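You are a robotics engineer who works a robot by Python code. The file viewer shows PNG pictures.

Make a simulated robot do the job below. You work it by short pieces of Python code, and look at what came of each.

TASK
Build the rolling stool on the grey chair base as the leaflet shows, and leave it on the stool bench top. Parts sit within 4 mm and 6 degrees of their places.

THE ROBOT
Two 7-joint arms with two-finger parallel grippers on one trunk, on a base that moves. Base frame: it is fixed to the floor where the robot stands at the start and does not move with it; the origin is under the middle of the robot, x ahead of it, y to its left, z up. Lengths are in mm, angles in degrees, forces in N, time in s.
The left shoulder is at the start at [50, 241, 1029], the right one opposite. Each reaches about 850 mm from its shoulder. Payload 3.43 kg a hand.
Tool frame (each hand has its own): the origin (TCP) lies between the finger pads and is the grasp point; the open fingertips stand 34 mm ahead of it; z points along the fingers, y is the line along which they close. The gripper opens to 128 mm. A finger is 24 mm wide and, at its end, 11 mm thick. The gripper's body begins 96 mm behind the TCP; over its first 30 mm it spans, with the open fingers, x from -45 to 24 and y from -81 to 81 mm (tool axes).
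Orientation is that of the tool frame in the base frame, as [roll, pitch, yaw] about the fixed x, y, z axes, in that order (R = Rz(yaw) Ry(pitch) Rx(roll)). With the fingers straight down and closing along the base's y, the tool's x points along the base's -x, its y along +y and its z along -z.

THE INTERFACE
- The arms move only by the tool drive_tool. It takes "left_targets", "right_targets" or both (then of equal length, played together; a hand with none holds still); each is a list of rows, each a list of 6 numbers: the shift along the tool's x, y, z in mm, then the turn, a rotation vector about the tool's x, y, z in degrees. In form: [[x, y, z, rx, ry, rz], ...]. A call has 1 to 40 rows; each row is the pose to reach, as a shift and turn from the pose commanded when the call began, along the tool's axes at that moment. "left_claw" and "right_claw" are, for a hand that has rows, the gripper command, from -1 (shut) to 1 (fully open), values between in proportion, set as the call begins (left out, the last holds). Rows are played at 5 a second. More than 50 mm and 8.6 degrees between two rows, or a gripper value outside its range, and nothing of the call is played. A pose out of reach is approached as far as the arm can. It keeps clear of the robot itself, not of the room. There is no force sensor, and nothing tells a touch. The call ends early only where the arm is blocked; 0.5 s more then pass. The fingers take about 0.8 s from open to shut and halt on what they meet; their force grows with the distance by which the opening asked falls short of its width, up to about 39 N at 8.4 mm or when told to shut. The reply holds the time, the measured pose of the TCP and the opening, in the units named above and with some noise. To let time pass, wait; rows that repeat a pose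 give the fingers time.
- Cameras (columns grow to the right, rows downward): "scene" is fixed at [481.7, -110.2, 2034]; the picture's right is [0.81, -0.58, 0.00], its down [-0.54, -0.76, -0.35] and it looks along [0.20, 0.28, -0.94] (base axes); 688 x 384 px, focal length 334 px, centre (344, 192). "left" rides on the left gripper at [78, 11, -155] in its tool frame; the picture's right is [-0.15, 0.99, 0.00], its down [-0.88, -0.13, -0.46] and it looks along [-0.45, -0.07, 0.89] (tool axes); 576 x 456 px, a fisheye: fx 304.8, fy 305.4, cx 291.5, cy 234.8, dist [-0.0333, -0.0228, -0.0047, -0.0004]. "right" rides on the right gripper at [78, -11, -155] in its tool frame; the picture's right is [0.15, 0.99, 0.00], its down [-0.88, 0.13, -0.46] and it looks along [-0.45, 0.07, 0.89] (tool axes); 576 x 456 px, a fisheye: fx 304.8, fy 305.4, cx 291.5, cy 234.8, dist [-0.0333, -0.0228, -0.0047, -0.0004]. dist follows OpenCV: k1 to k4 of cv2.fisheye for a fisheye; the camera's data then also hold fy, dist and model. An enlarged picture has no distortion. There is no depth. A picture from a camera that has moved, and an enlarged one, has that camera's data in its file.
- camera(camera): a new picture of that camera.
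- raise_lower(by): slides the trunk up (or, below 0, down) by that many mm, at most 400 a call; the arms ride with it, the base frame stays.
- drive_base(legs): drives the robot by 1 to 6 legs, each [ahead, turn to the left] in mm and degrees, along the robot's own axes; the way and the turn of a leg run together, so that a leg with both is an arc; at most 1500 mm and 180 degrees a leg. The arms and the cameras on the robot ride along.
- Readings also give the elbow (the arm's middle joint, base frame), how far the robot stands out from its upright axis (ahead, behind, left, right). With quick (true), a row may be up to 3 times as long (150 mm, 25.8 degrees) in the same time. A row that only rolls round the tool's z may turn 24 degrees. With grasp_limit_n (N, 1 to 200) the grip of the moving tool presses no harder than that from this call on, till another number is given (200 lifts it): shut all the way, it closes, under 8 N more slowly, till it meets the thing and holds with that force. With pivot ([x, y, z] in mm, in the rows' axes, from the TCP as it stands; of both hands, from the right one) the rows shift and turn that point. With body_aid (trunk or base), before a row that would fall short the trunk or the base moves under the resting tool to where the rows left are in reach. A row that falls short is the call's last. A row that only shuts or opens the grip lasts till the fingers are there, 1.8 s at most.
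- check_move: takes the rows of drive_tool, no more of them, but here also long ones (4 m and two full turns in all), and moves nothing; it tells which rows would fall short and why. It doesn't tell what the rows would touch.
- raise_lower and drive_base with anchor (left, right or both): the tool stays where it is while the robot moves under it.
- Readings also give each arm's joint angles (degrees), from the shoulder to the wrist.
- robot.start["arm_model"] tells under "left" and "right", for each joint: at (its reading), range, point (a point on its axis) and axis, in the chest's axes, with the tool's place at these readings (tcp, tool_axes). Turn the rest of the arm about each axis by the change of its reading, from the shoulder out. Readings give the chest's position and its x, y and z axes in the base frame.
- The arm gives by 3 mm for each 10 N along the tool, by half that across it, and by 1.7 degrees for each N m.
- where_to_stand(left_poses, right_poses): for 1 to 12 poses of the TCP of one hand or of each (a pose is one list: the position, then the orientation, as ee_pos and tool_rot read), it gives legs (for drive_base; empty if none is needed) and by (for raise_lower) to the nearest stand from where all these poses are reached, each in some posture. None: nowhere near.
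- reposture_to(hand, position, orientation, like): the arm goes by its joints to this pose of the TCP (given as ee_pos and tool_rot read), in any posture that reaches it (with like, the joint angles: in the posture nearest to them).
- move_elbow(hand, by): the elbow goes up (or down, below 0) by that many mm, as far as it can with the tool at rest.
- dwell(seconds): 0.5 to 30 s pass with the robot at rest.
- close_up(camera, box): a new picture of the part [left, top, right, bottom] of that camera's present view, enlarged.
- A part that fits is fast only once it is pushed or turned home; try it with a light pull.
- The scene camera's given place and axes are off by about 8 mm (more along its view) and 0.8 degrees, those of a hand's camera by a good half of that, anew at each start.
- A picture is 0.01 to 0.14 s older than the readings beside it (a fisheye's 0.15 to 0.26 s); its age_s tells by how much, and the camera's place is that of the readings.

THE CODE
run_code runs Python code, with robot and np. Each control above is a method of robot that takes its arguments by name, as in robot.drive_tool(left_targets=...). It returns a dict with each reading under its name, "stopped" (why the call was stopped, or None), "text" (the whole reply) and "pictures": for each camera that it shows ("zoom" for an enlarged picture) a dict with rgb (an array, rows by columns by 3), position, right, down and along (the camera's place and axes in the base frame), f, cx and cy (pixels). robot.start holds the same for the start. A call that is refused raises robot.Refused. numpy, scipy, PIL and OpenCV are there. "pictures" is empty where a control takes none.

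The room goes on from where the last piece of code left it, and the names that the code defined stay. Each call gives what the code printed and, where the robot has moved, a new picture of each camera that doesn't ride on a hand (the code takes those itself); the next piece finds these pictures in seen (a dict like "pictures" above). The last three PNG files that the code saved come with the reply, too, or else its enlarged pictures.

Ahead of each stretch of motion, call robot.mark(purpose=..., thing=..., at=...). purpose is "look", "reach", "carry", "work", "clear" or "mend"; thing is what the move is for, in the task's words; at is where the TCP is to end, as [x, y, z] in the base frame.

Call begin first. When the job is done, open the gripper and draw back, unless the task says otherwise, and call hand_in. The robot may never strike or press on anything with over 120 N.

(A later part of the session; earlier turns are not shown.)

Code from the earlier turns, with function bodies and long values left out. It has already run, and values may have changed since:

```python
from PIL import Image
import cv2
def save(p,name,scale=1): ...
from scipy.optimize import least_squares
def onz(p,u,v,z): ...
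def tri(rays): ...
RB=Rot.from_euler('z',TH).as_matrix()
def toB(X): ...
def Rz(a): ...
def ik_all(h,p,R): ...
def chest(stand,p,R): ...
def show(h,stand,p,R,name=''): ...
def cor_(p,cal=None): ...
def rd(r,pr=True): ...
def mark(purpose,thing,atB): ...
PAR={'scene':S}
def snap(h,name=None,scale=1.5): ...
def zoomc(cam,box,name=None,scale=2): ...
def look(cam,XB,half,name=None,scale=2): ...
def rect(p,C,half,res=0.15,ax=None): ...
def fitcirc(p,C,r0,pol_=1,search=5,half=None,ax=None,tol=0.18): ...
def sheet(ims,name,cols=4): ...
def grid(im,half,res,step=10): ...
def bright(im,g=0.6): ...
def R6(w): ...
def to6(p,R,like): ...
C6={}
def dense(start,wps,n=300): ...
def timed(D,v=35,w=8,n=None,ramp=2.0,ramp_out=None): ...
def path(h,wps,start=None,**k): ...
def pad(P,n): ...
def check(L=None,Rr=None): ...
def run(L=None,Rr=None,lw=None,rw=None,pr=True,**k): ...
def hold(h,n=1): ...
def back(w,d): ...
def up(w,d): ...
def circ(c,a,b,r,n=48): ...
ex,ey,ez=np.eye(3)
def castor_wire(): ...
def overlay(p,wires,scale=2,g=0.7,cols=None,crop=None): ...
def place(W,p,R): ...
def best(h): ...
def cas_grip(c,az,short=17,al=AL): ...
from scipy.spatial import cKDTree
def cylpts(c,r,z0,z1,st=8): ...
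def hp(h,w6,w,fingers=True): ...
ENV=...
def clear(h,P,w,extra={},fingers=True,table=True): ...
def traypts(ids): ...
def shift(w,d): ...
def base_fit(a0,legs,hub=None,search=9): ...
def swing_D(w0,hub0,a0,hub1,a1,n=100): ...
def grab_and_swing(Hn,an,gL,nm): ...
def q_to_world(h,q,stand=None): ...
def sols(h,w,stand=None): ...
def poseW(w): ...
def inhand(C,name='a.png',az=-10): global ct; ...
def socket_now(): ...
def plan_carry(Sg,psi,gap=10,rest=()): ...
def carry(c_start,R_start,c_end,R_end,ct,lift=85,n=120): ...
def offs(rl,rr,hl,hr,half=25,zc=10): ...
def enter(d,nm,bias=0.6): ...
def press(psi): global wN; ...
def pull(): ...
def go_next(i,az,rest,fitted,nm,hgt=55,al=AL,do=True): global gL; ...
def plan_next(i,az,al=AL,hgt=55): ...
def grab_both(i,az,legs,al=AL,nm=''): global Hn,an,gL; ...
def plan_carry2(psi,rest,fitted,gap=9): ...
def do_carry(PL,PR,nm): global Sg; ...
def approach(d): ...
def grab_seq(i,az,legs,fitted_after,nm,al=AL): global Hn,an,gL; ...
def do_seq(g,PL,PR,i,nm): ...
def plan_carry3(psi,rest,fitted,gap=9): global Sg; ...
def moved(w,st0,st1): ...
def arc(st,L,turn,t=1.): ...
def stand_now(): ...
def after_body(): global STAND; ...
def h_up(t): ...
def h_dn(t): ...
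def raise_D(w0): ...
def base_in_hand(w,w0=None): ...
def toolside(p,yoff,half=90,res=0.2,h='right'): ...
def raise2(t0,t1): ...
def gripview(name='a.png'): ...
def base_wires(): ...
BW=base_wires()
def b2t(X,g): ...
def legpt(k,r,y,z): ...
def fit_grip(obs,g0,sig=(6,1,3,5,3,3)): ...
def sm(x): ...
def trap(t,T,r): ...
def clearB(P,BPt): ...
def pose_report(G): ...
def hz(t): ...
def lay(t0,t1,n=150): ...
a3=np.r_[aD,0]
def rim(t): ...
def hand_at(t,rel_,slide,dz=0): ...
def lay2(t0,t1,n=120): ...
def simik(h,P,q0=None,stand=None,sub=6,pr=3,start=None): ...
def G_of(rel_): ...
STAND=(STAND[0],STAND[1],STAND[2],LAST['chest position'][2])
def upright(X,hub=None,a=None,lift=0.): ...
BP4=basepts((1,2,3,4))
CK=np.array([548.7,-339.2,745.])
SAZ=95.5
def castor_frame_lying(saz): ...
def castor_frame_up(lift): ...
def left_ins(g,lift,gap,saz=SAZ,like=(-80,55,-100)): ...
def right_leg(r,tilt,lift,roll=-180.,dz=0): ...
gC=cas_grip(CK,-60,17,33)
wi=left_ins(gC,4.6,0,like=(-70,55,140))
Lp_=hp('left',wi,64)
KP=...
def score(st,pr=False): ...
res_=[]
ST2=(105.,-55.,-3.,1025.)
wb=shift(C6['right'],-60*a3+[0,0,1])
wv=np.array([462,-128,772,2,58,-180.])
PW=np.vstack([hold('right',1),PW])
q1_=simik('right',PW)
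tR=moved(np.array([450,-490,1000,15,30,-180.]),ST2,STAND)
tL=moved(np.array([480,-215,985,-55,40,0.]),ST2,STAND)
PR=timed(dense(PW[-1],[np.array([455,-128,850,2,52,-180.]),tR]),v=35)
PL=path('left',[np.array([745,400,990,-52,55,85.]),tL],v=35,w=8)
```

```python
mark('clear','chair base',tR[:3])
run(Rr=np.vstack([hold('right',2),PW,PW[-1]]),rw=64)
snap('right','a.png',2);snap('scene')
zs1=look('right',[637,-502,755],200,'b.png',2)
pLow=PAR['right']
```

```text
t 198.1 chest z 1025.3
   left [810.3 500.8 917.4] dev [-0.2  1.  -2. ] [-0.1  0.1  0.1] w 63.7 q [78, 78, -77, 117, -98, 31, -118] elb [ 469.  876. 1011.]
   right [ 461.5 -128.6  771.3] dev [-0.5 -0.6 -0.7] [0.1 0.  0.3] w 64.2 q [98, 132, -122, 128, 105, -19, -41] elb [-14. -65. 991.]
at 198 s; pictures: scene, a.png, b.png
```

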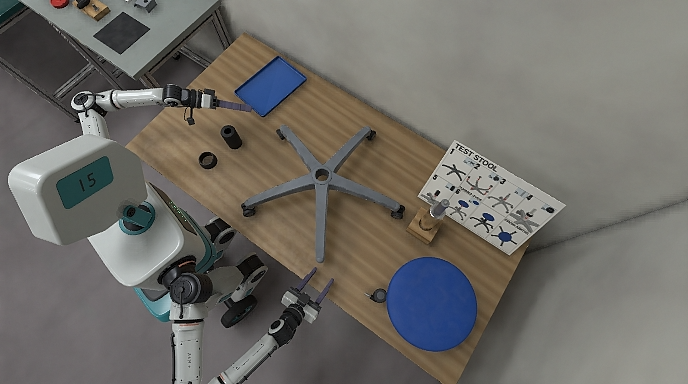

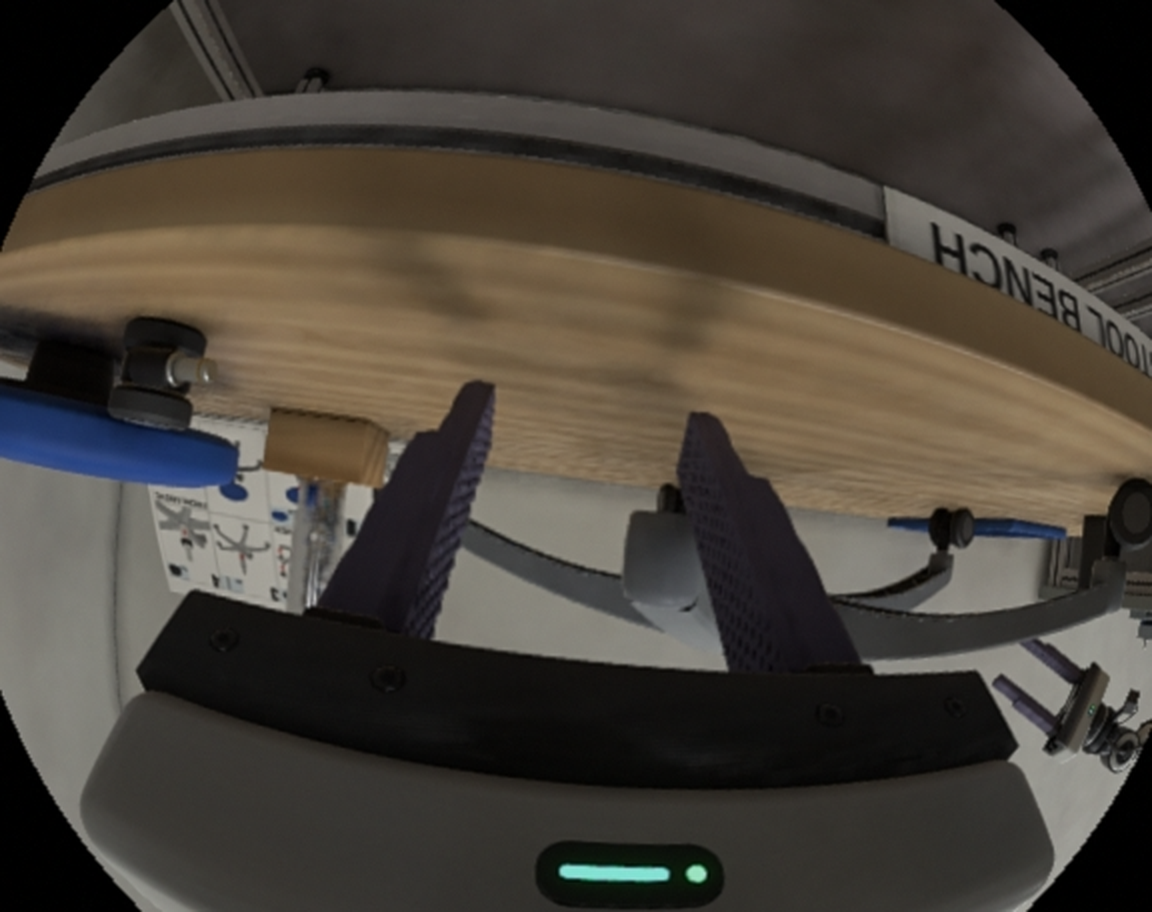

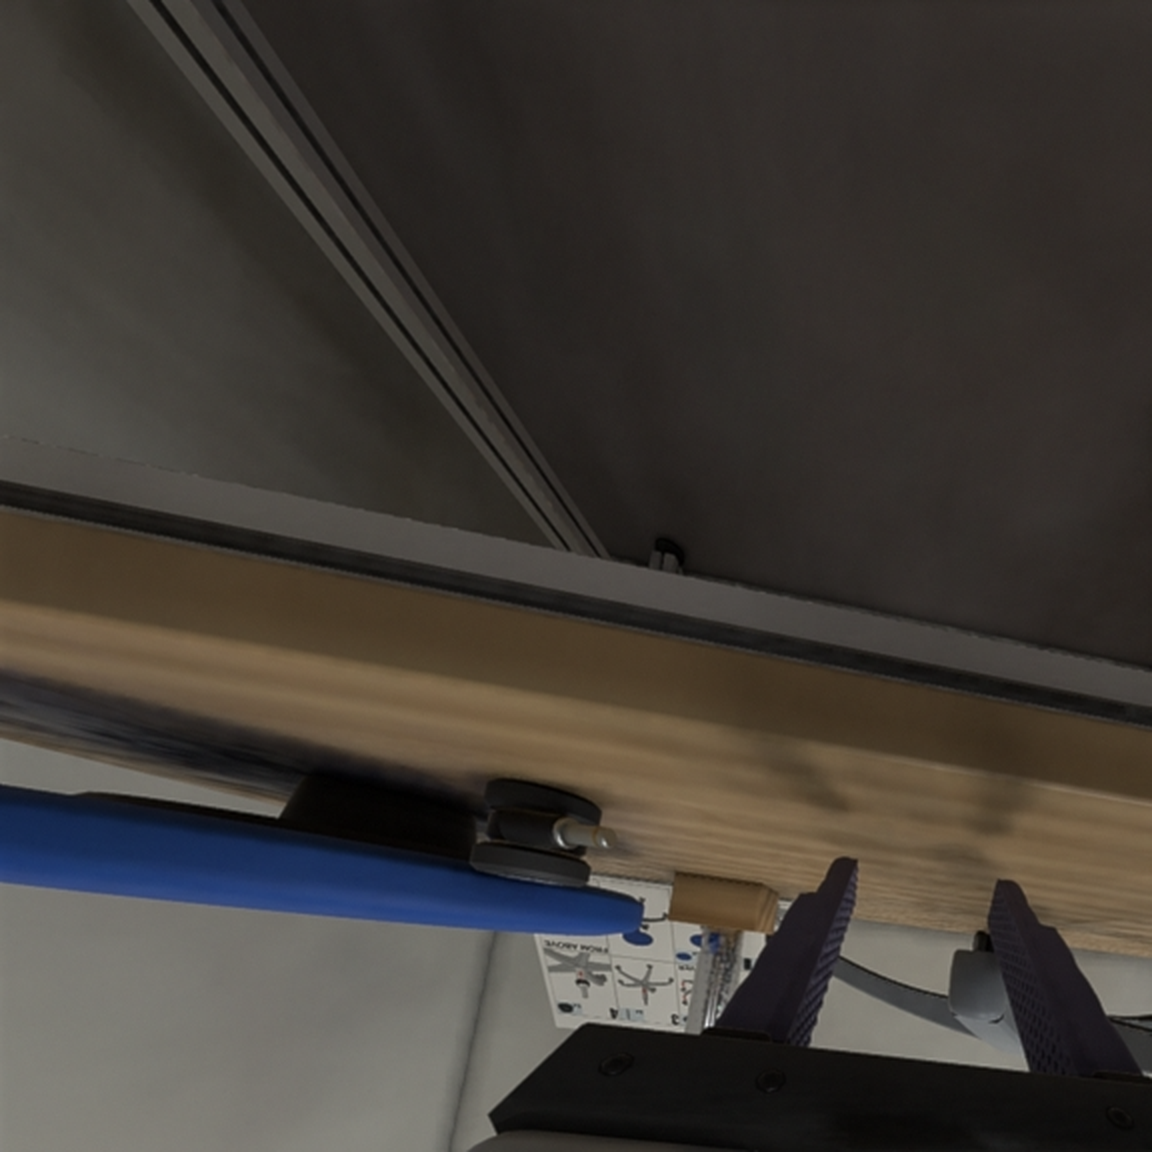

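```python
def sideview(p,C,half,res,step=10,g=0.55,crop=None):
    o=toB(cor_(p)['position']);d=np.asarray(C,float)-o;d[2]=0;d/=np.linalg.norm(d);rt=np.cross(d,ez)
    im,X=rect(p,C,half,res,(rt,-ez));im=grid(bright(im,g),half,res,step)
    if crop: n=im.shape[0];k=int(crop/res);im=np.vstack([im[:14],im[n//2-k:n//2+k]])
    return im,rt
print(toB(cor_(pLow)['position']))
zs2=zoomc('right',[0,140,130,260])
SC=np.array([635,-501,760.])
im,_=sideview(zs2,SC,180,0.25,10,.45,crop=60);Image.fromarray(im).save('a.png')
im,_=sideview(zs1,SC,180,0.25,10,.45,crop=60);Image.fromarray(im).save('b.png')
zb_=zoomc('right',[110,190,230,320]);im,_=sideview(zb_,[870,-338,800],110,0.25,10);Image.fromarray(im).save('c.png')
```

```text
[ 289.7 -148.6  785.1]
at 198 s; pictures: a.png, b.png, c.png
```

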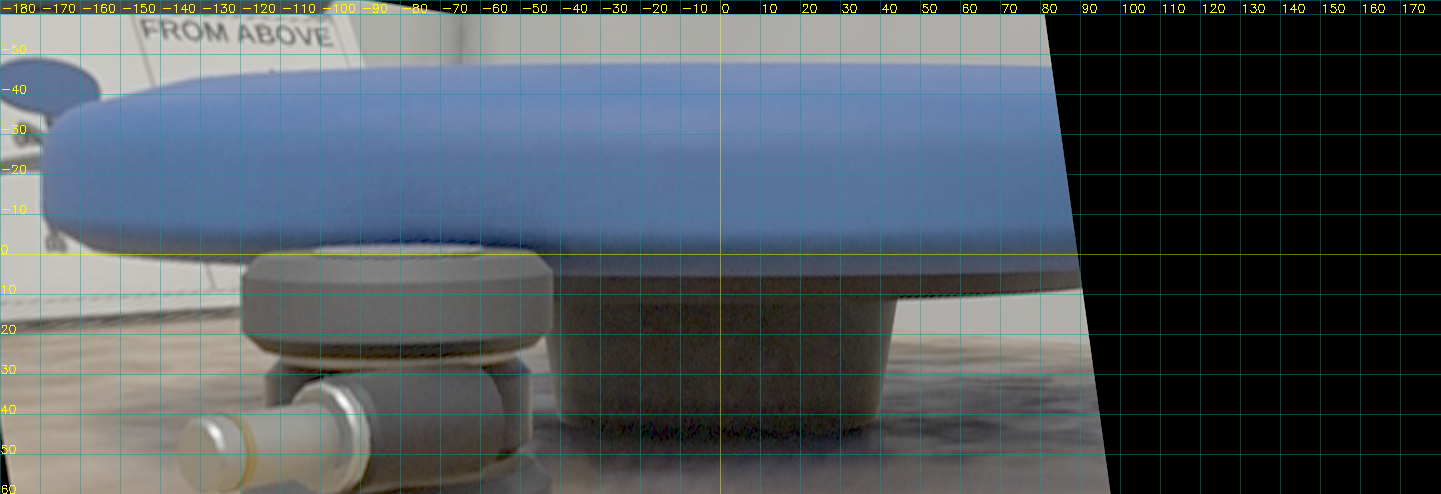

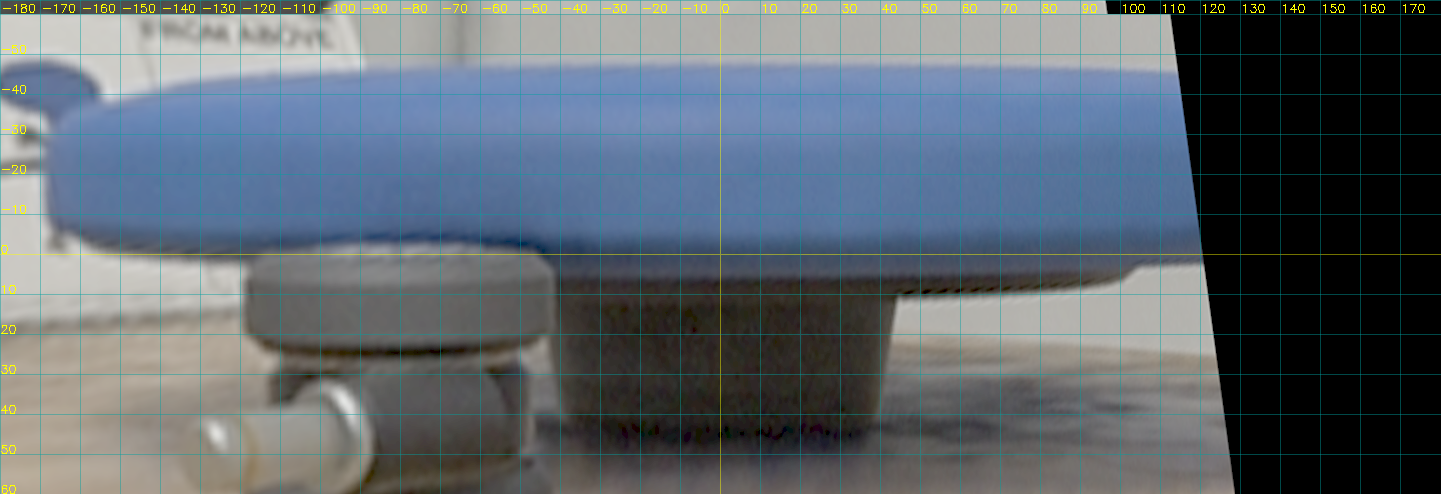

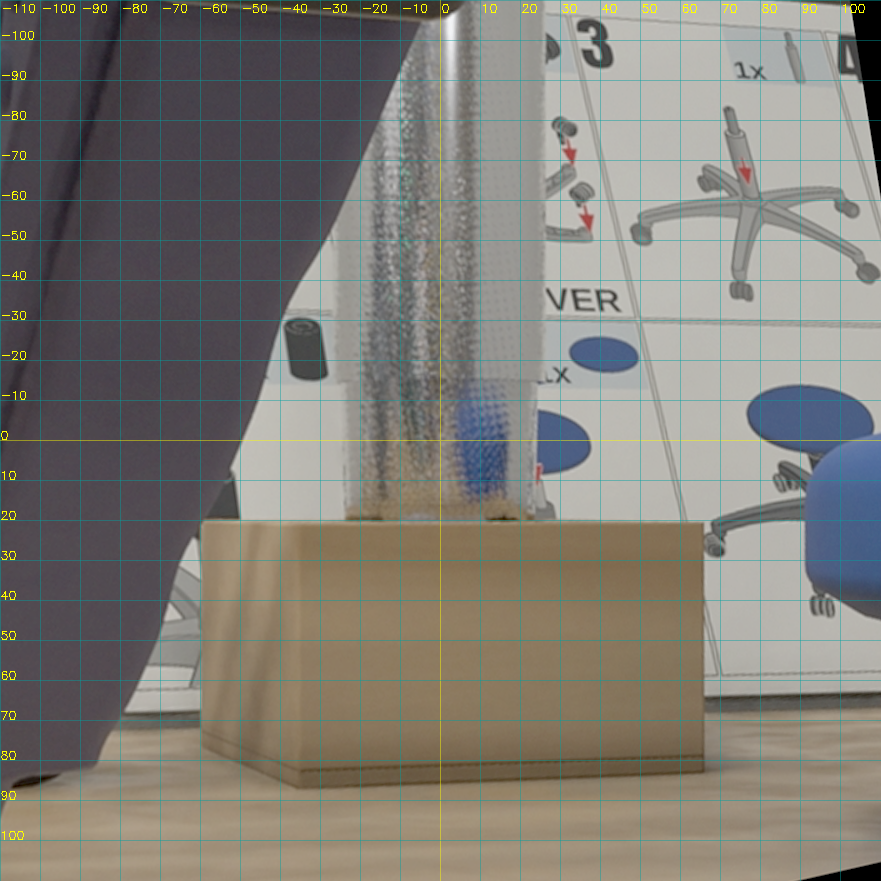

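```python
ENV['seat']=np.vstack([cylpts([635,-501],160,762,805,6),cylpts([635,-501],44,720,760)])
PL=path('left',[np.array([745,400,985,-52,55,85.]),tL],v=35,w=8)
PR=path('right',[np.array([458,-128,850,2,52,-180.]),tR],n=12)
t=check(PL,PR)['text'];clear('right',PR,64)
def legs_for(x): return [[-130,x[0]],[x[1],0],[60,x[2]]]
def endof(legs,st=None):
    st=st or STAND
    for L_,a_ in legs: st=arc(st,L_,a_)
    return st
s=least_squares(lambda x:np.array(endof(legs_for(x))[:3])-ST2[:3],[87,-400,-78]);LEGS=legs_for(s.x);print(np.round(LEGS,1))
st=STAND;HL=[];HR=[]
for L_,a_ in LEGS:
    for k in np.linspace(0,1,8): s_=arc(st,L_,a_,k);HL.append(moved(tL,STAND,s_));HR.append(moved(tR,STAND,s_))
    st=arc(st,L_,a_);print(np.round(st))
clear('left',HL,64);clear('right',HR,64)
if 'every row' in t:
    mark('mend','fallen castor',tL[:3]);run(PL,PR)
```

```text
every row is in reach
right {'sleeve': (620, 11), 'ring': (617, 0), 'lift': (344, 0), 'seat': (199, 0), 'block': (344, 0), 'leaflet': (459, 11), 'base': (20, 0), 'castor': (150, 0), 'bench': (30, 0)}
[[-130.    93.2]
 [-406.9    0. ]
 [  60.   -83.8]]
[ 128.  312.   81. 1023.]
[  62.  -89.   81. 1023.]
[ 105.  -55.   -3. 1023.]
left {'sleeve': (169, 3), 'ring': (197, 4), 'lift': (334, 23), 'seat': (207, 23), 'block': (350, 23), 'leaflet': (441, 22), 'base': (93, 0), 'castor': (207, 23), 'bench': (229, 0)}
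right {'sleeve': (139, 6), 'ring': (211, 9), 'lift': (204, 20), 'seat': (158, 21), 'block': (255, 20), 'leaflet': (310, 20), 'base': (85, 3), 'castor': (194, 22), 'bench': (243, 0)}
t 201.9 chest z 1023.7
   left [566.5 159.6 982.9] dev [-1.   1.3 -0.2] [-0.1  0.1  0.2] w 63.7 q [98, 6, -70, 110, -107, 82, 53] elb [ 626.  554. 1077.]
   right [ 492.7 -108.6  998. ] dev [-0.3 -0.6 -0.1] [0.2 0.1 0.3] w 64.2 q [79, 100, -43, 118, 108, -90, 6] elb [ 122. -162. 1045.]
at 202 s; pictures: scene
```

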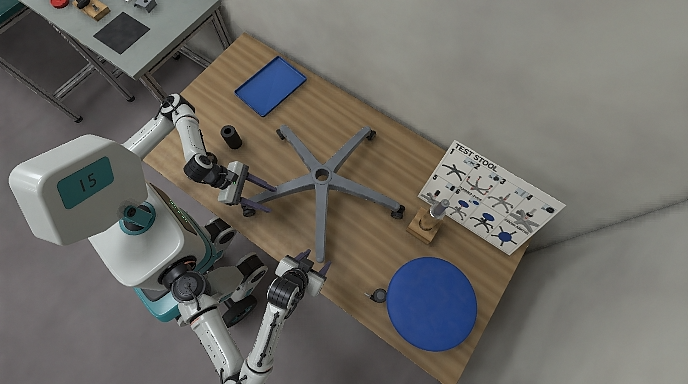

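```python
STAND=stand_now();print(STAND)
mark('mend','fallen castor',[480,-215,985])
r=robot.drive_base(legs=[[float(round(a,1)),float(round(b,1))] for a,b in LEGS]);rd(r)
after_body()
save(PAR['left'],'a.png',1.5);save(PAR['right'],'b.png',1.5)
```

```text
(np.float64(224.00546986184236), np.float64(377.7946690624092), -12.4, 1023.7)
t 212.0 stop None stand [ 99.3 -54.1] -3.8 chest [ 102.6  -52.2 1024.2]
   left [ 475.4 -220.   984.2] w 63.7 q [98, 7, -70, 110, -107, 82, 53]
   right [ 440.8 -497.7  997.7] w 64.2 q [79, 100, -43, 118, 108, -90, 6]
[ 101.   -53.1   -3.8 1024.2] {'left': array([ 475. , -220.3,  983. ,  -56.3,   40.2,   -0.2]), 'right': array([ 440.3, -496.4,  997.6,   14.8,   30.1, -179.4])}
at 212 s; pictures: scene, a.png, b.png
```

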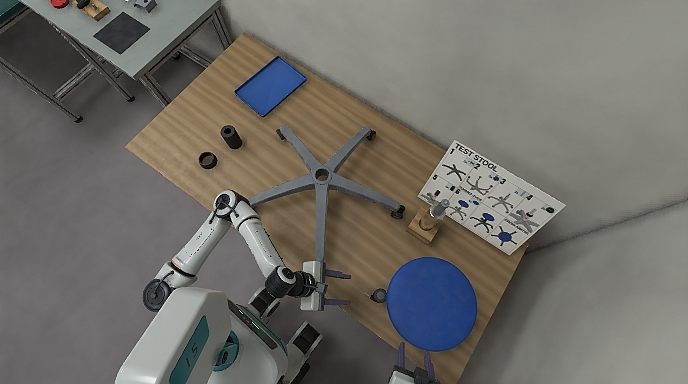

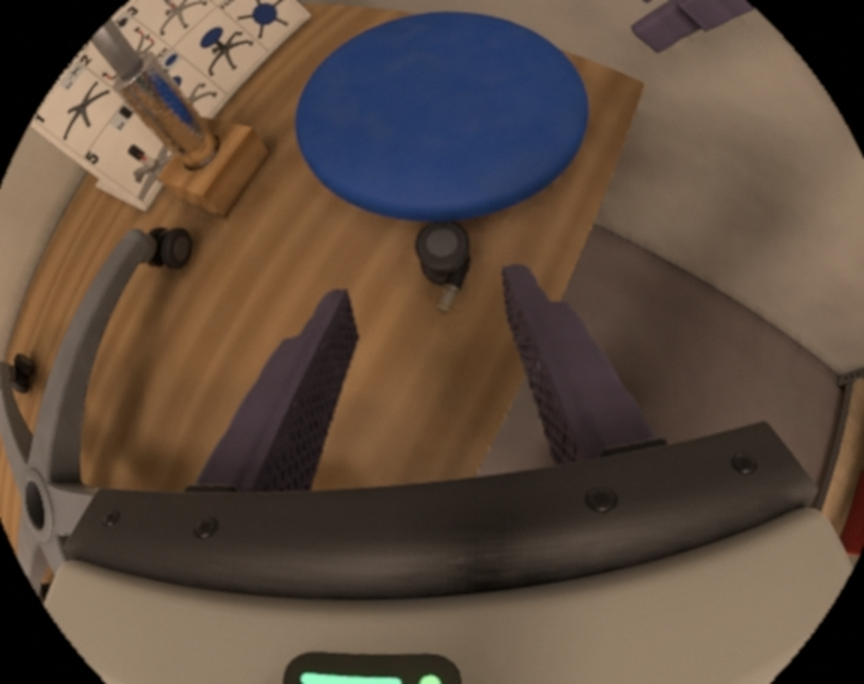

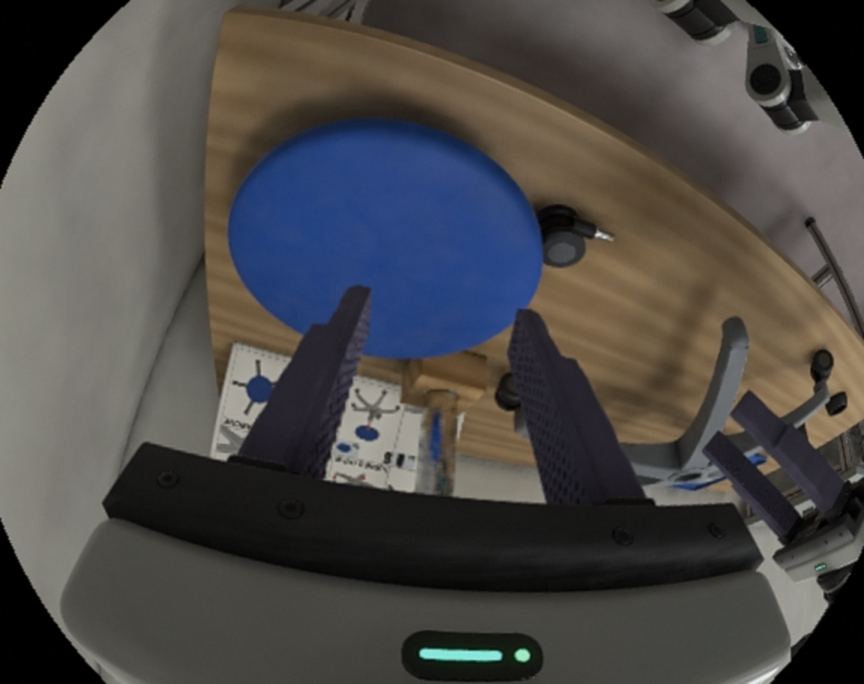

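```python
C=np.array([548.7,-339.2,770]);ims=[];rays=[]
for h in ('left','right'):
    z_=look(h,C,55);Xk,r_,e,vis=fitcirc(z_,C,13.75,-1,6);print(h,Xk,round(r_,2),round(e,2));ims.append(vis)
    o=toB(cor_(z_)['position']);rays.append((o,(Xk-o)/np.linalg.norm(Xk-o)))
    if h=='left': Image.fromarray(overlay(z_,place(castor_wire(),Xk-[0,0,25],Rz(SAZ)),1.5)).save('a.png')
print(tri(rays))
# wall on the right
for uv in [(594,226),(700,280),(836,378)]: print('wall foot',toB(onz(cor_(PAR['left']),uv[0]/1.5,uv[1]/1.5,0)))
snap('scene');zh=look('scene',[775,83,881],60);Xh,r_,e,vis=fitcirc(zh,[775.5,82.8,881.2],24.5,1,8);print('hub',Xh,r_,e);ims.append(vis)
sheet(ims,'b.png',3)
PL=path('left',[up(back(gC,8),60),gC],v=30);check(PL);simik('left',PL);clear('left',PL,70,{'right':hp('right',C6['right'],64)})
```

```text
left [ 549.4 -341.1  770. ] 13.73 0.05
right [ 549.5 -340.   770. ] 13.73 0.04
(array([ 549. , -340.6,  770.9]), [0.2, 0.2])
wall foot [ 413.7 -893.3    0. ]
wall foot [  57.5 -899.     0. ]
wall foot [-599.4 -885.7    0. ]
hub [773.5  81.7 881.2] 24.880963879897067 0.08486311153052131
every row is in reach
0 [98, 6, -71, 109, -107, 81, 51] elb [ 473.  177. 1074.] err 0.0
3 [95, -2, -76, 93, -109, 76, 43] elb [ 472.  132. 1055.] err 0.0
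6 [90, -10, -82, 79, -111, 70, 35] elb [ 464.   92. 1025.] err 0.0
9 [82, -12, -88, 74, -116, 63, 34] elb [457.  81. 984.] err 0.0
11 [80, -12, -90, 73, -118, 60, 34] elb [454.  80. 970.] err 0.0
left {'sleeve': (672, 0), 'ring': (686, 0), 'lift': (223, 11), 'seat': (8, 9), 'block': (223, 11), 'leaflet': (377, 11), 'base': (96, 11), 'castor': (8, 9), 'right': (114, 9), 'bench': (7, 11)}
at 212 s; pictures: scene, a.png, b.png
```

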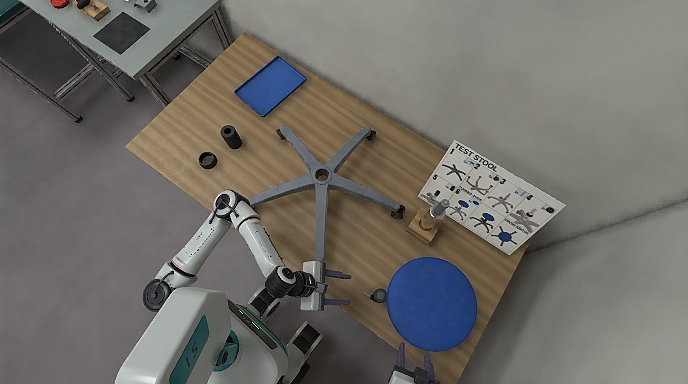

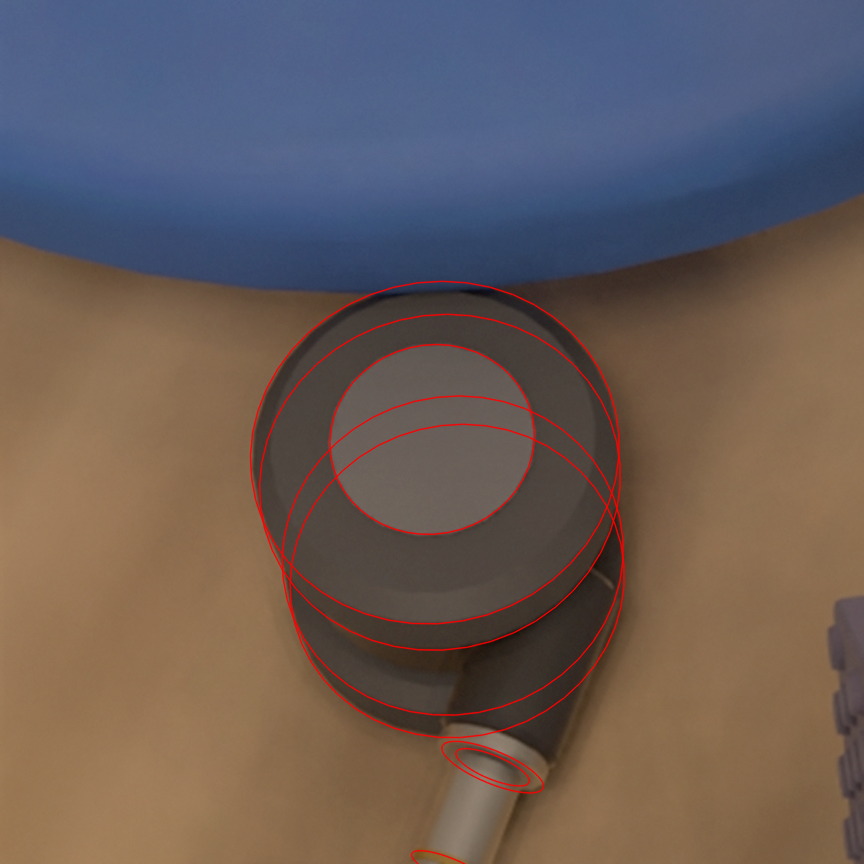

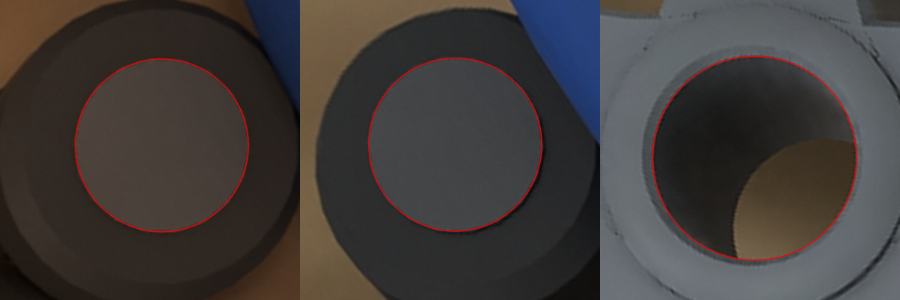

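```python
CK=np.array([549.3,-340.6,745.]);SAZ=95.5
gC=cas_grip(CK,-60,17.5,33)
PL=path('left',[up(back(gC,55),22),gC],v=30,ramp_out=3);t=check(PL)['text'];clear('left',PL,70)
assert 'every row' in t
mark('mend','fallen castor',gC[:3])
run(PL,lw=70,pr=False);run(hold('left'),lw=0)
snap('left');snap('right');snap('scene')
C=CK+[0,0,25]
z_=look('left',C+[0,15,-15],60);Xk,r_,e,vis=fitcirc(z_,C,13.75,-1,6);print(Xk,r_,e)
Image.fromarray(overlay(z_,place(castor_wire(),Xk-[0,0,25],Rz(SAZ)),1.5)).save('a.png')
z2_=look('right',C+[0,15,-15],70);Image.fromarray(overlay(z2_,place(castor_wire(),Xk-[0,0,25],Rz(SAZ)),1.5)).save('b.png')
```

```text
every row is in reach
left {'sleeve': (670, 0), 'ring': (684, 0), 'lift': (222, 11), 'seat': (13, 9), 'block': (222, 11), 'leaflet': (376, 11), 'base': (97, 11), 'castor': (8, 11), 'bench': (8, 11)}
t 216.3 chest z 1024.2
   left [ 543.6 -332.9  762.4] dev [-0.9 -0.5 -0.3] [-0.2 -0.1  0.1] w 48.6 q [79, -12, -90, 73, -118, 61, 34] elb [457.  80. 971.]
   right [ 440.5 -498.   997.8] dev [ 0.2 -1.6  0.2] [-0. -0.  0.] w 64.2 q [79, 100, -43, 118, 108, -90, 6] elb [  78. -600. 1046.]
[ 549.4 -342.4  770. ] 13.658898767368289 0.042513529791410896
at 216 s; pictures: scene, a.png, b.png
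```

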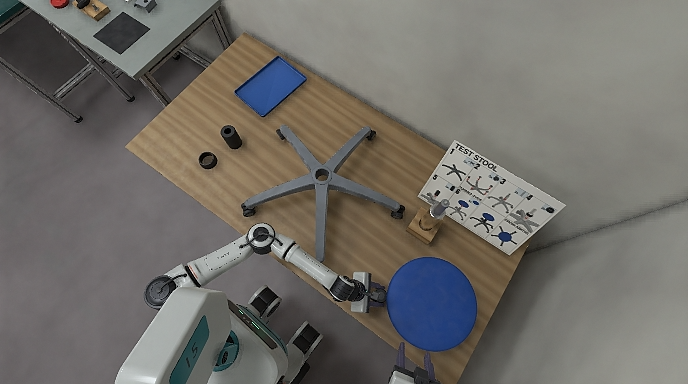

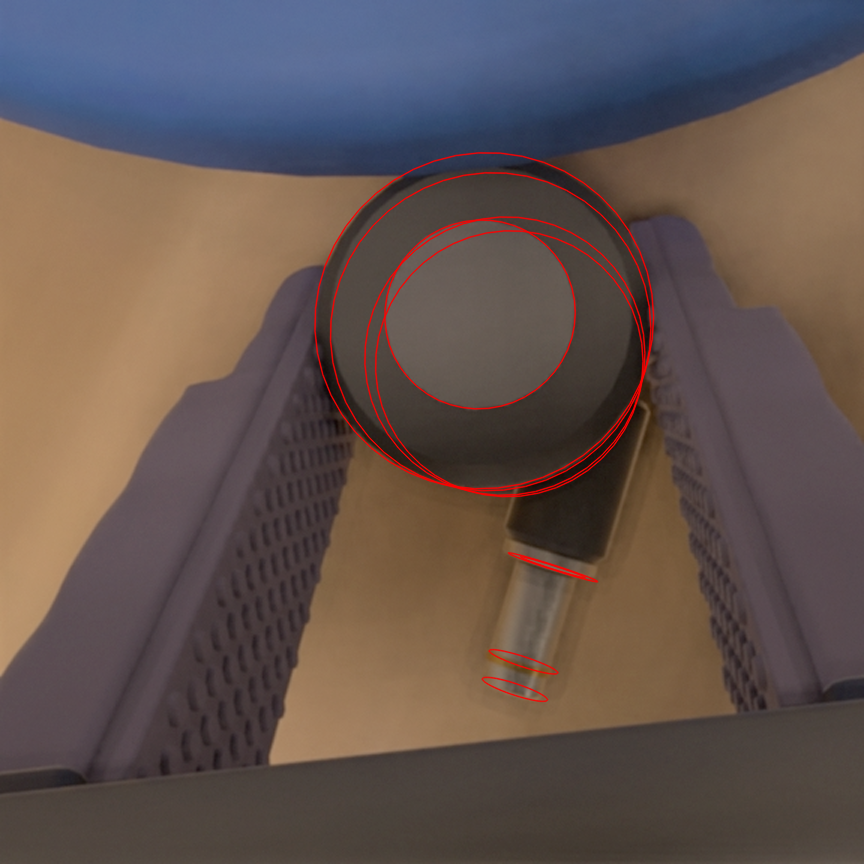

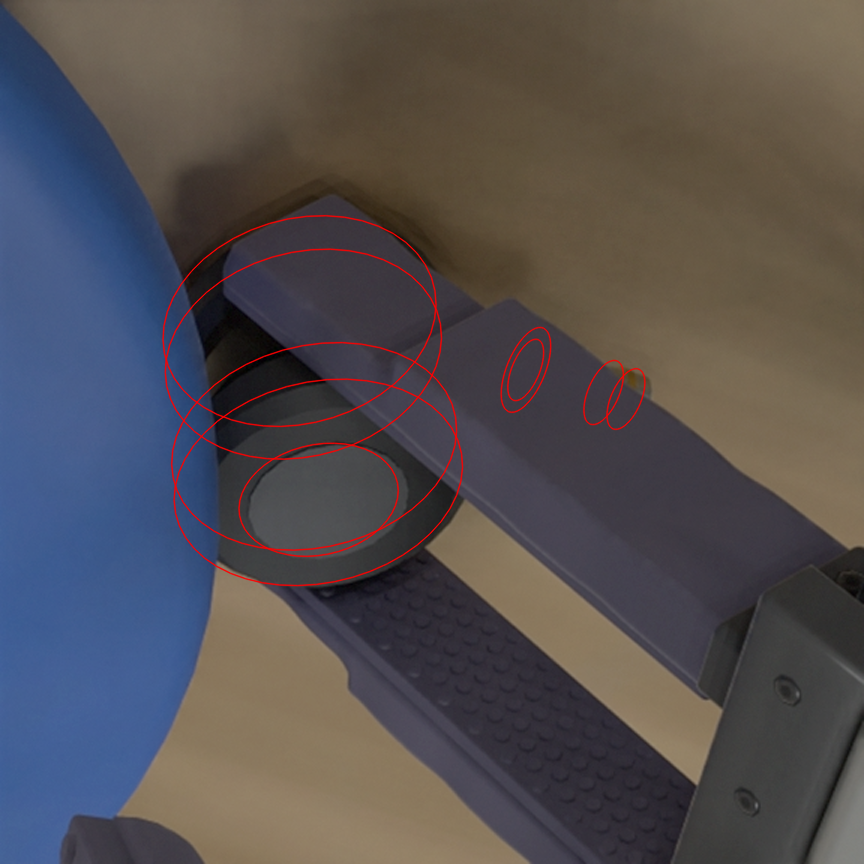

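```python
HB=np.array([773.5,81.7,0.])
Sk=upright([297.5,0,790]);zk_=look('scene',Sk,60)
im,_=rect(zk_,Sk,45,0.1);im=grid(bright(im),45,.1,10);cv2.circle(im,(450,450),165,(255,0,0),1);Image.fromarray(im).save('a.png');print(Sk)
zb_=look('scene',[773,82,830],420);Image.fromarray(overlay(zb_,[upright(w) for w in BW],scale=2)).save('b.png')
zr_=look('right',Sk,70);Image.fromarray(overlay(zr_,[upright(w) for w in BW[:10]],scale=1.5)).save('c.png')
pL,RL=best('left');print(pL,C6['left'])
pLc=toB(PAR['left']['tool'][0]);RLc=RB.T@PAR['left']['tool'][1]
o=toB(cor_(z_)['position']);Xs=o+(Xk-o)*13.75/r_;print(Xs);ct=RLc.T@((Xs+Xk)/2-[0,0,25]-pLc);print(ct)
```

```text
[527.7 -85.9 811.2]
[ 543.9 -333.   762.6] [ 544.5 -332.3  762.7  -60.    33.     0. ]
[ 549.5 -342.5  769. ]
[-1.1  0.1 21.2]
at 216 s; pictures: a.png, b.png, c.png
```

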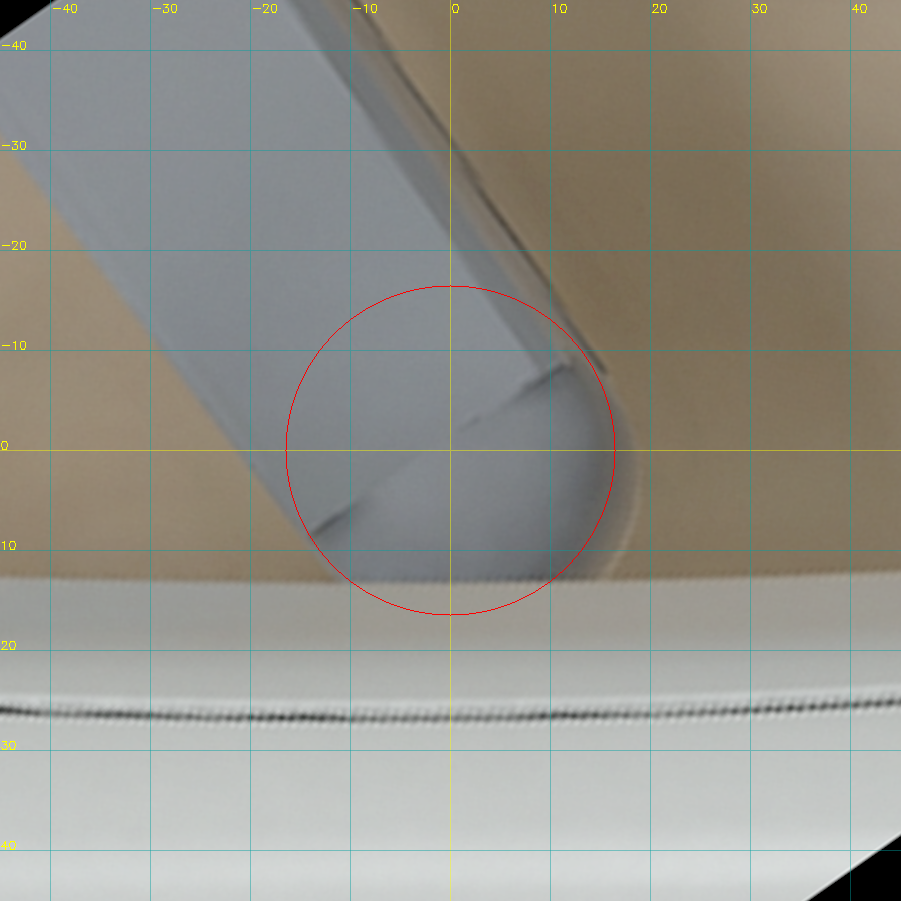

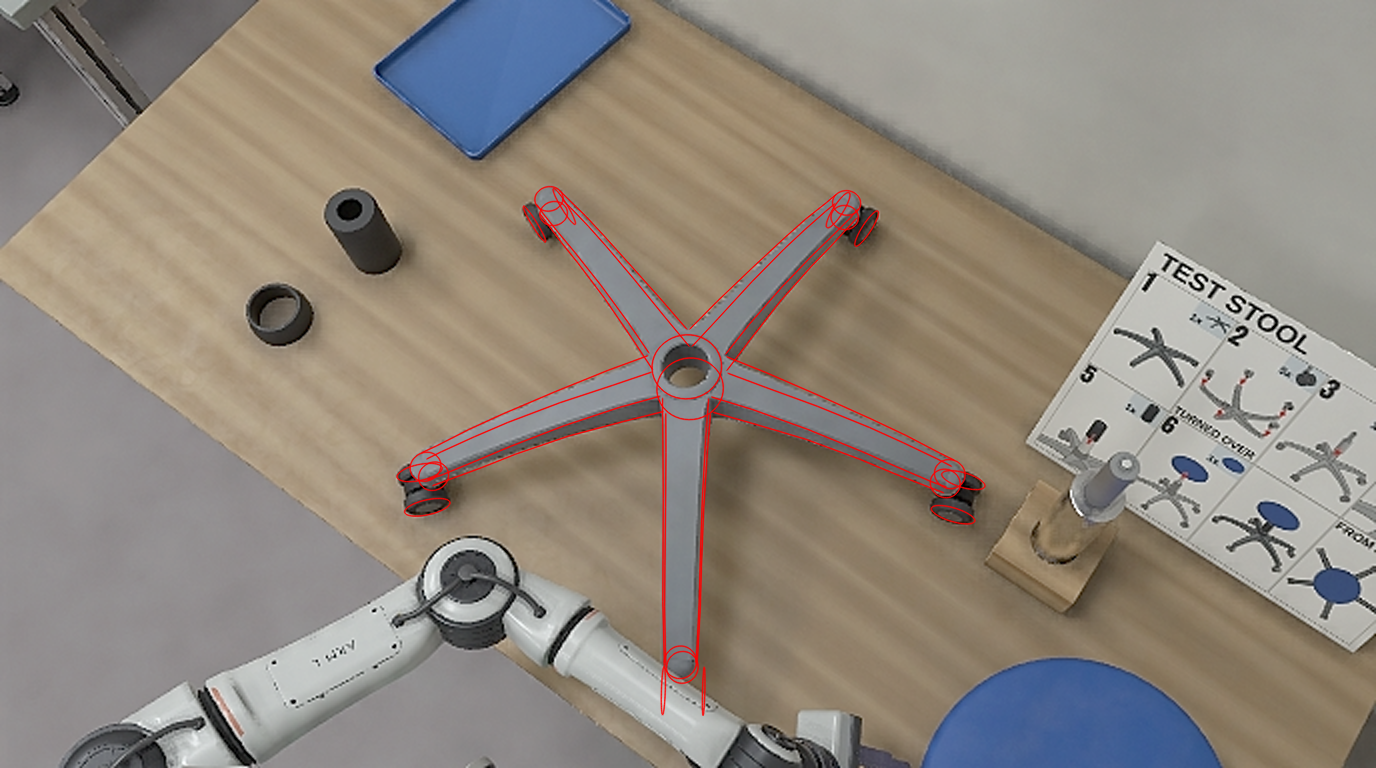

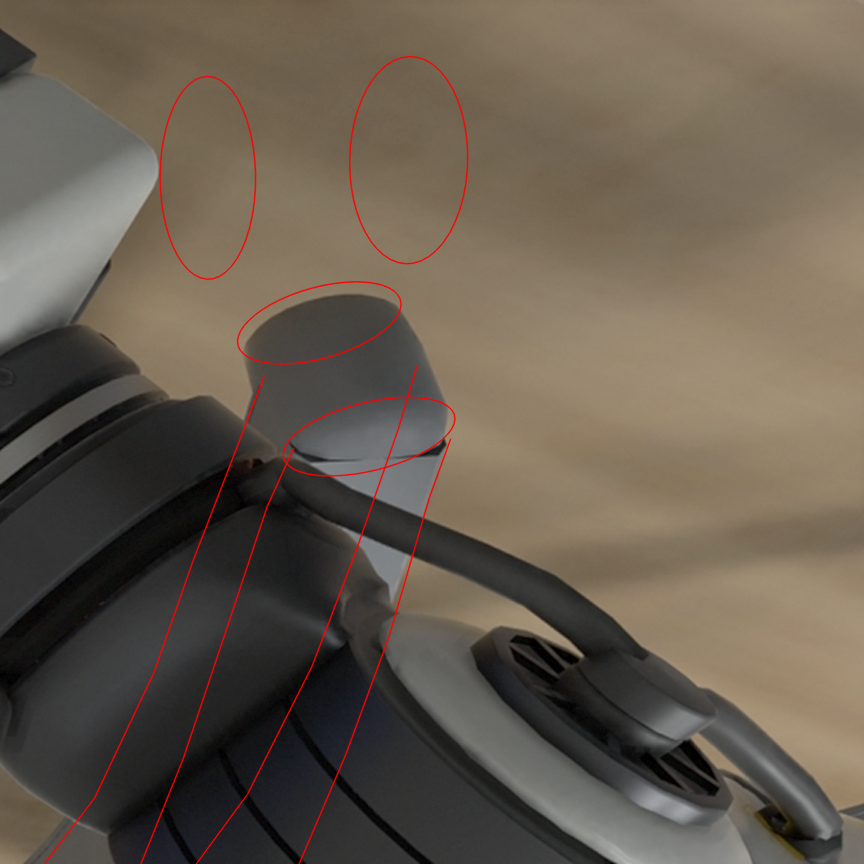

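```python
Ft=R6(gC).T@castor_frame_lying(SAZ)   # castor axes (s,o,a) in the left tool
def left_at(lift,gap,side=0,like=(-73,61,146),d=(0,0,0)):
    F1=castor_frame_up(lift);R=F1@Ft.T;c=upright([317.5,0,856.2+gap],lift=lift)+side*F1[:,2]+np.asarray(d,float)
    return to6(c-R@ct,R,np.r_[0,0,0,like].astype(float))
LIFT=4.8
wW=left_at(LIFT,27,52);print(wW)
w0=C6['left'];dirb=-Rz(-60)@ex
w1=shift(w0,14*dirb+4*ez);w2=shift(w0,40*dirb+55*ez);w2[5]=6
w3=np.array([512,-170,885,-63,46,70.]);w4=np.array([488,-55,868,-70,57,125.])
PL=timed(dense(w0,[w1,w2,w3,w4,wW]),v=35,w=8.2,ramp=2.5,ramp_out=3);print(len(PL))
def castor_pts():
    return np.vstack([circ([0,0,z],ex,ey,25,24) for z in(-25,-12,0,12,25)]+[circ([s,20,0],ey,ez,7,8) for s in(10,20,30,40,53)])
CPt=castor_pts()@Ft.T+ct
def held_clear(P,pts,E):
    return {n_:round(min(cKDTree(e).query(w[:3]+pts@R6(w).T)[0].min() for w in P)) for n_,e in E.items()}
ENV['base']=upright(BP4);ENV.pop('castor',None)
clear('left',PL,49);print(held_clear(PL[2:],CPt,{k:ENV[k] for k in('base','seat')}))
gR=right_leg(220,25,0);print(gR)
PRr=timed(dense(C6['right'],[np.array([520,-230,990,27,27,-180.]),back(gR,70),gR]),v=38,ramp_out=3)
n0=len(PL)-len(PRr)+3;PR=np.vstack([hold('right',n0),PRr]);PLp=pad(PL,len(PR));print(len(PR))
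print([round(cKDTree(np.vstack([hp('left',a,49),a[:3]+CPt@R6(a).T])).query(hp('right',b,64))[0].min()) for a,b in zip(PLp,PR)])
clear('right',PR,64)
check(PLp,PR);simik('left',PL);simik('right',PRr)
```

```text
[475.6 -36.4 775.5 -73.3  61.6 146.2]
24
left {'sleeve': (401, 23), 'ring': (367, 23), 'lift': (235, 0), 'seat': (20, 0), 'block': (235, 0), 'leaflet': (380, 0), 'base': (13, 19), 'bench': (9, 0)}
{'base': 6, 'seat': 31}
[ 591.8  -42.3  828.7   34.3   25.  -180. ]
27
[121, 124, 125, 139, 154, 173, 191, 205, 221, 231, 218, 196, 174, 154, 137, 124, 110, 94, 78, 71, 63, 62, 59, 55, 55, 54, 53]
right {'sleeve': (513, 26), 'ring': (524, 26), 'lift': (290, 26), 'seat': (155, 13), 'block': (290, 26), 'leaflet': (360, 26), 'base': (11, 24), 'bench': (73, 26)}
every row is in reach
0 [80, -11, -90, 75, -118, 61, 35] elb [456.  85. 970.] err 0.0
3 [87, -3, -86, 90, -114, 67, 29] elb [ 472.  129. 1010.] err 0.0
6 [92, 8, -86, 104, -113, 64, 9] elb [ 477.  189. 1034.] err 0.0
9 [94, 19, -88, 115, -115, 58, -11] elb [ 470.  246. 1046.] err 0.0
12 [96, 31, -92, 125, -118, 50, -33] elb [ 451.  308. 1050.] err 0.0
15 [97, 45, -98, 133, -119, 40, -60] elb [ 412.  373. 1052.] err 0.0
18 [100, 56, -107, 137, -119, 27, -91] elb [ 368.  419. 1051.] err 0.0
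21 [88, 61, -114, 134, -139, 14, -110] elb [ 350.  435. 1009.] err 0.0
23 [82, 61, -113, 132, -145, 11, -113] elb [347. 435. 994.] err 0.0
0 [79, 98, -42, 119, 107, -90, 8] elb [  87. -603. 1045.] err 0.0
3 [81, 78, -40, 124, 101, -98, 24] elb [ 191. -603. 1028.] err 0.0
6 [87, 56, -47, 124, 94, -103, 38] elb [ 303. -558. 1028.] err 0.0
9 [90, 37, -55, 117, 86, -102, 44] elb [ 380. -487. 1036.] err 0.0
12 [88, 23, -64, 110, 77, -97, 46] elb [ 421. -418. 1020.] err 0.0
15 [81, 16, -73, 101, 67, -88, 43] elb [ 431. -382.  983.] err 0.0
17 [79, 15, -74, 100, 64, -86, 42] elb [ 430. -380.  972.] err 0.0
at 216 s; pictures: scene
```

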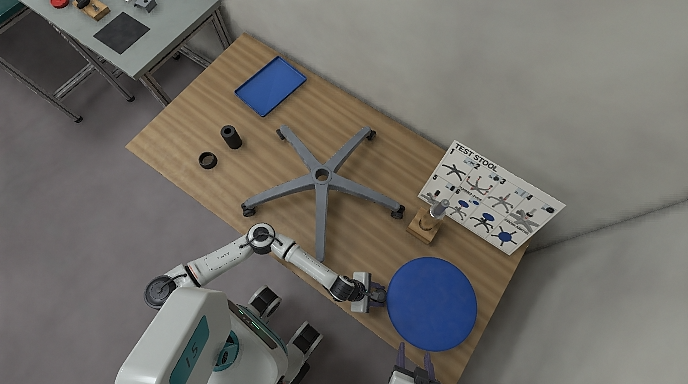

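```python
w3=np.array([514,-165,893,-63,46,70.]);w4=np.array([484,-45,878,-70,57,122.]);w5=shift(wW,[0,0,50]);w5[5]-=6
PL=timed(dense(w0,[w1,w2,w3,w4,w5,wW]),v=35,w=8.2,ramp=2.5,ramp_out=3);print(len(PL))
clear('left',PL,49);print(held_clear(PL[2:],CPt,{k:ENV[k] for k in('base','seat')}))
n0=len(PL)-len(PRr)+2;PR=np.vstack([hold('right',n0),PRr]);PLp=pad(PL,len(PR));print(len(PR))
print([round(cKDTree(np.vstack([hp('left',a,49),a[:3]+CPt@R6(a).T])).query(hp('right',b,64))[0].min()) for a,b in zip(PLp,PR)])
qe=simik('left',PL,pr=6)
Pi=np.array([left_at(LIFT,g_,s_) for g_,s_ in[(27,35),(27,15),(27,0),(15,0),(0,0),(-15,0)]])
simik('left',Pi,q0=qe,start=PL[-1],pr=1)
check(np.vstack([PLp,Pi]),PR)
```

```text
25
left {'sleeve': (401, 24), 'ring': (367, 24), 'lift': (235, 0), 'seat': (20, 0), 'block': (235, 0), 'leaflet': (380, 0), 'base': (19, 22), 'bench': (9, 0)}
{'base': 11, 'seat': 30}
27
[121, 124, 124, 138, 154, 172, 187, 203, 218, 229, 216, 195, 173, 154, 138, 125, 113, 97, 77, 62, 49, 40, 46, 53, 55, 54, 53]
0 [80, -11, -90, 75, -118, 61, 35] elb [456.  85. 970.] err 0.0
6 [92, 8, -86, 103, -112, 65, 10] elb [ 477.  187. 1035.] err 0.0
12 [95, 31, -90, 124, -115, 52, -33] elb [ 450.  309. 1050.] err 0.0
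18 [98, 60, -102, 138, -113, 30, -94] elb [ 356.  430. 1043.] err 0.0
24 [78, 62, -109, 132, -137, 12, -121] elb [342. 437. 984.] err 0.0
0 [77, 58, -106, 130, -138, 14, -120] elb [356. 426. 979.] err 0.0
1 [76, 55, -105, 127, -138, 15, -118] elb [371. 413. 973.] err 0.0
2 [76, 52, -104, 125, -138, 16, -117] elb [382. 402. 970.] err 0.0
3 [79, 52, -104, 126, -135, 16, -118] elb [383. 403. 980.] err 0.0
4 [82, 52, -105, 127, -132, 16, -118] elb [384. 404. 992.] err 0.0
5 [86, 53, -106, 128, -129, 16, -118] elb [ 384.  405. 1005.] err 0.0
every row is in reach
at 216 s; pictures: scene
```

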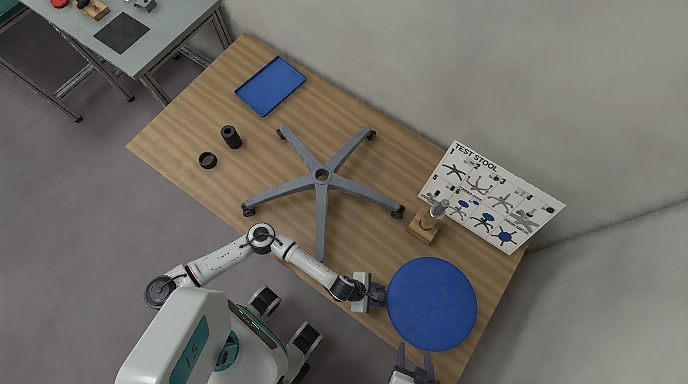

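```python
PR=np.vstack([hold('right',n0+1),PRr,PRr[-1]]);PLp=pad(PL,len(PR))
mark('mend','fallen castor',wW[:3])
run(PLp,PR)
snap('left');snap('right')
def castor_now(w=None):
    pL=toB(PAR['left']['tool'][0]);RL=RB.T@PAR['left']['tool'][1];return pL+RL@ct,RL@Ft
c_,F1=castor_now();print(c_)
z_=look('left',c_+15*F1[:,0],62);Image.fromarray(overlay(z_,place(castor_wire(),c_,F1)+[upright(w) for w in BW[2:4]],1.5)).save('a.png')
z2_=look('right',upright([297.5,0,823])+20*F1[:,2],75);Image.fromarray(overlay(z2_,place(castor_wire(),c_,F1)+[upright(w) for w in BW[2:4]+BW[6:10]],1.5)).save('b.png')
save(PAR['right'],'c.png',1.5)
```

```text
t 222.3 chest z 1024.3
   left [474.9 -37.4 776.1] dev [-0.7 -1.   0.6] [0.1 0.3 0.1] w 48.6 q [78, 62, -108, 132, -138, 13, -121] elb [341. 437. 984.]
   right [591.1 -41.1 828. ] dev [-0.6  1.2 -0.7] [-0.1  0.  -0.1] w 64.2 q [80, 15, -76, 100, 65, -85, 43] elb [ 433. -380.  976.]
[482.8 -54.9 766.4]
at 222 s; pictures: scene, a.png, b.png, c.png
```

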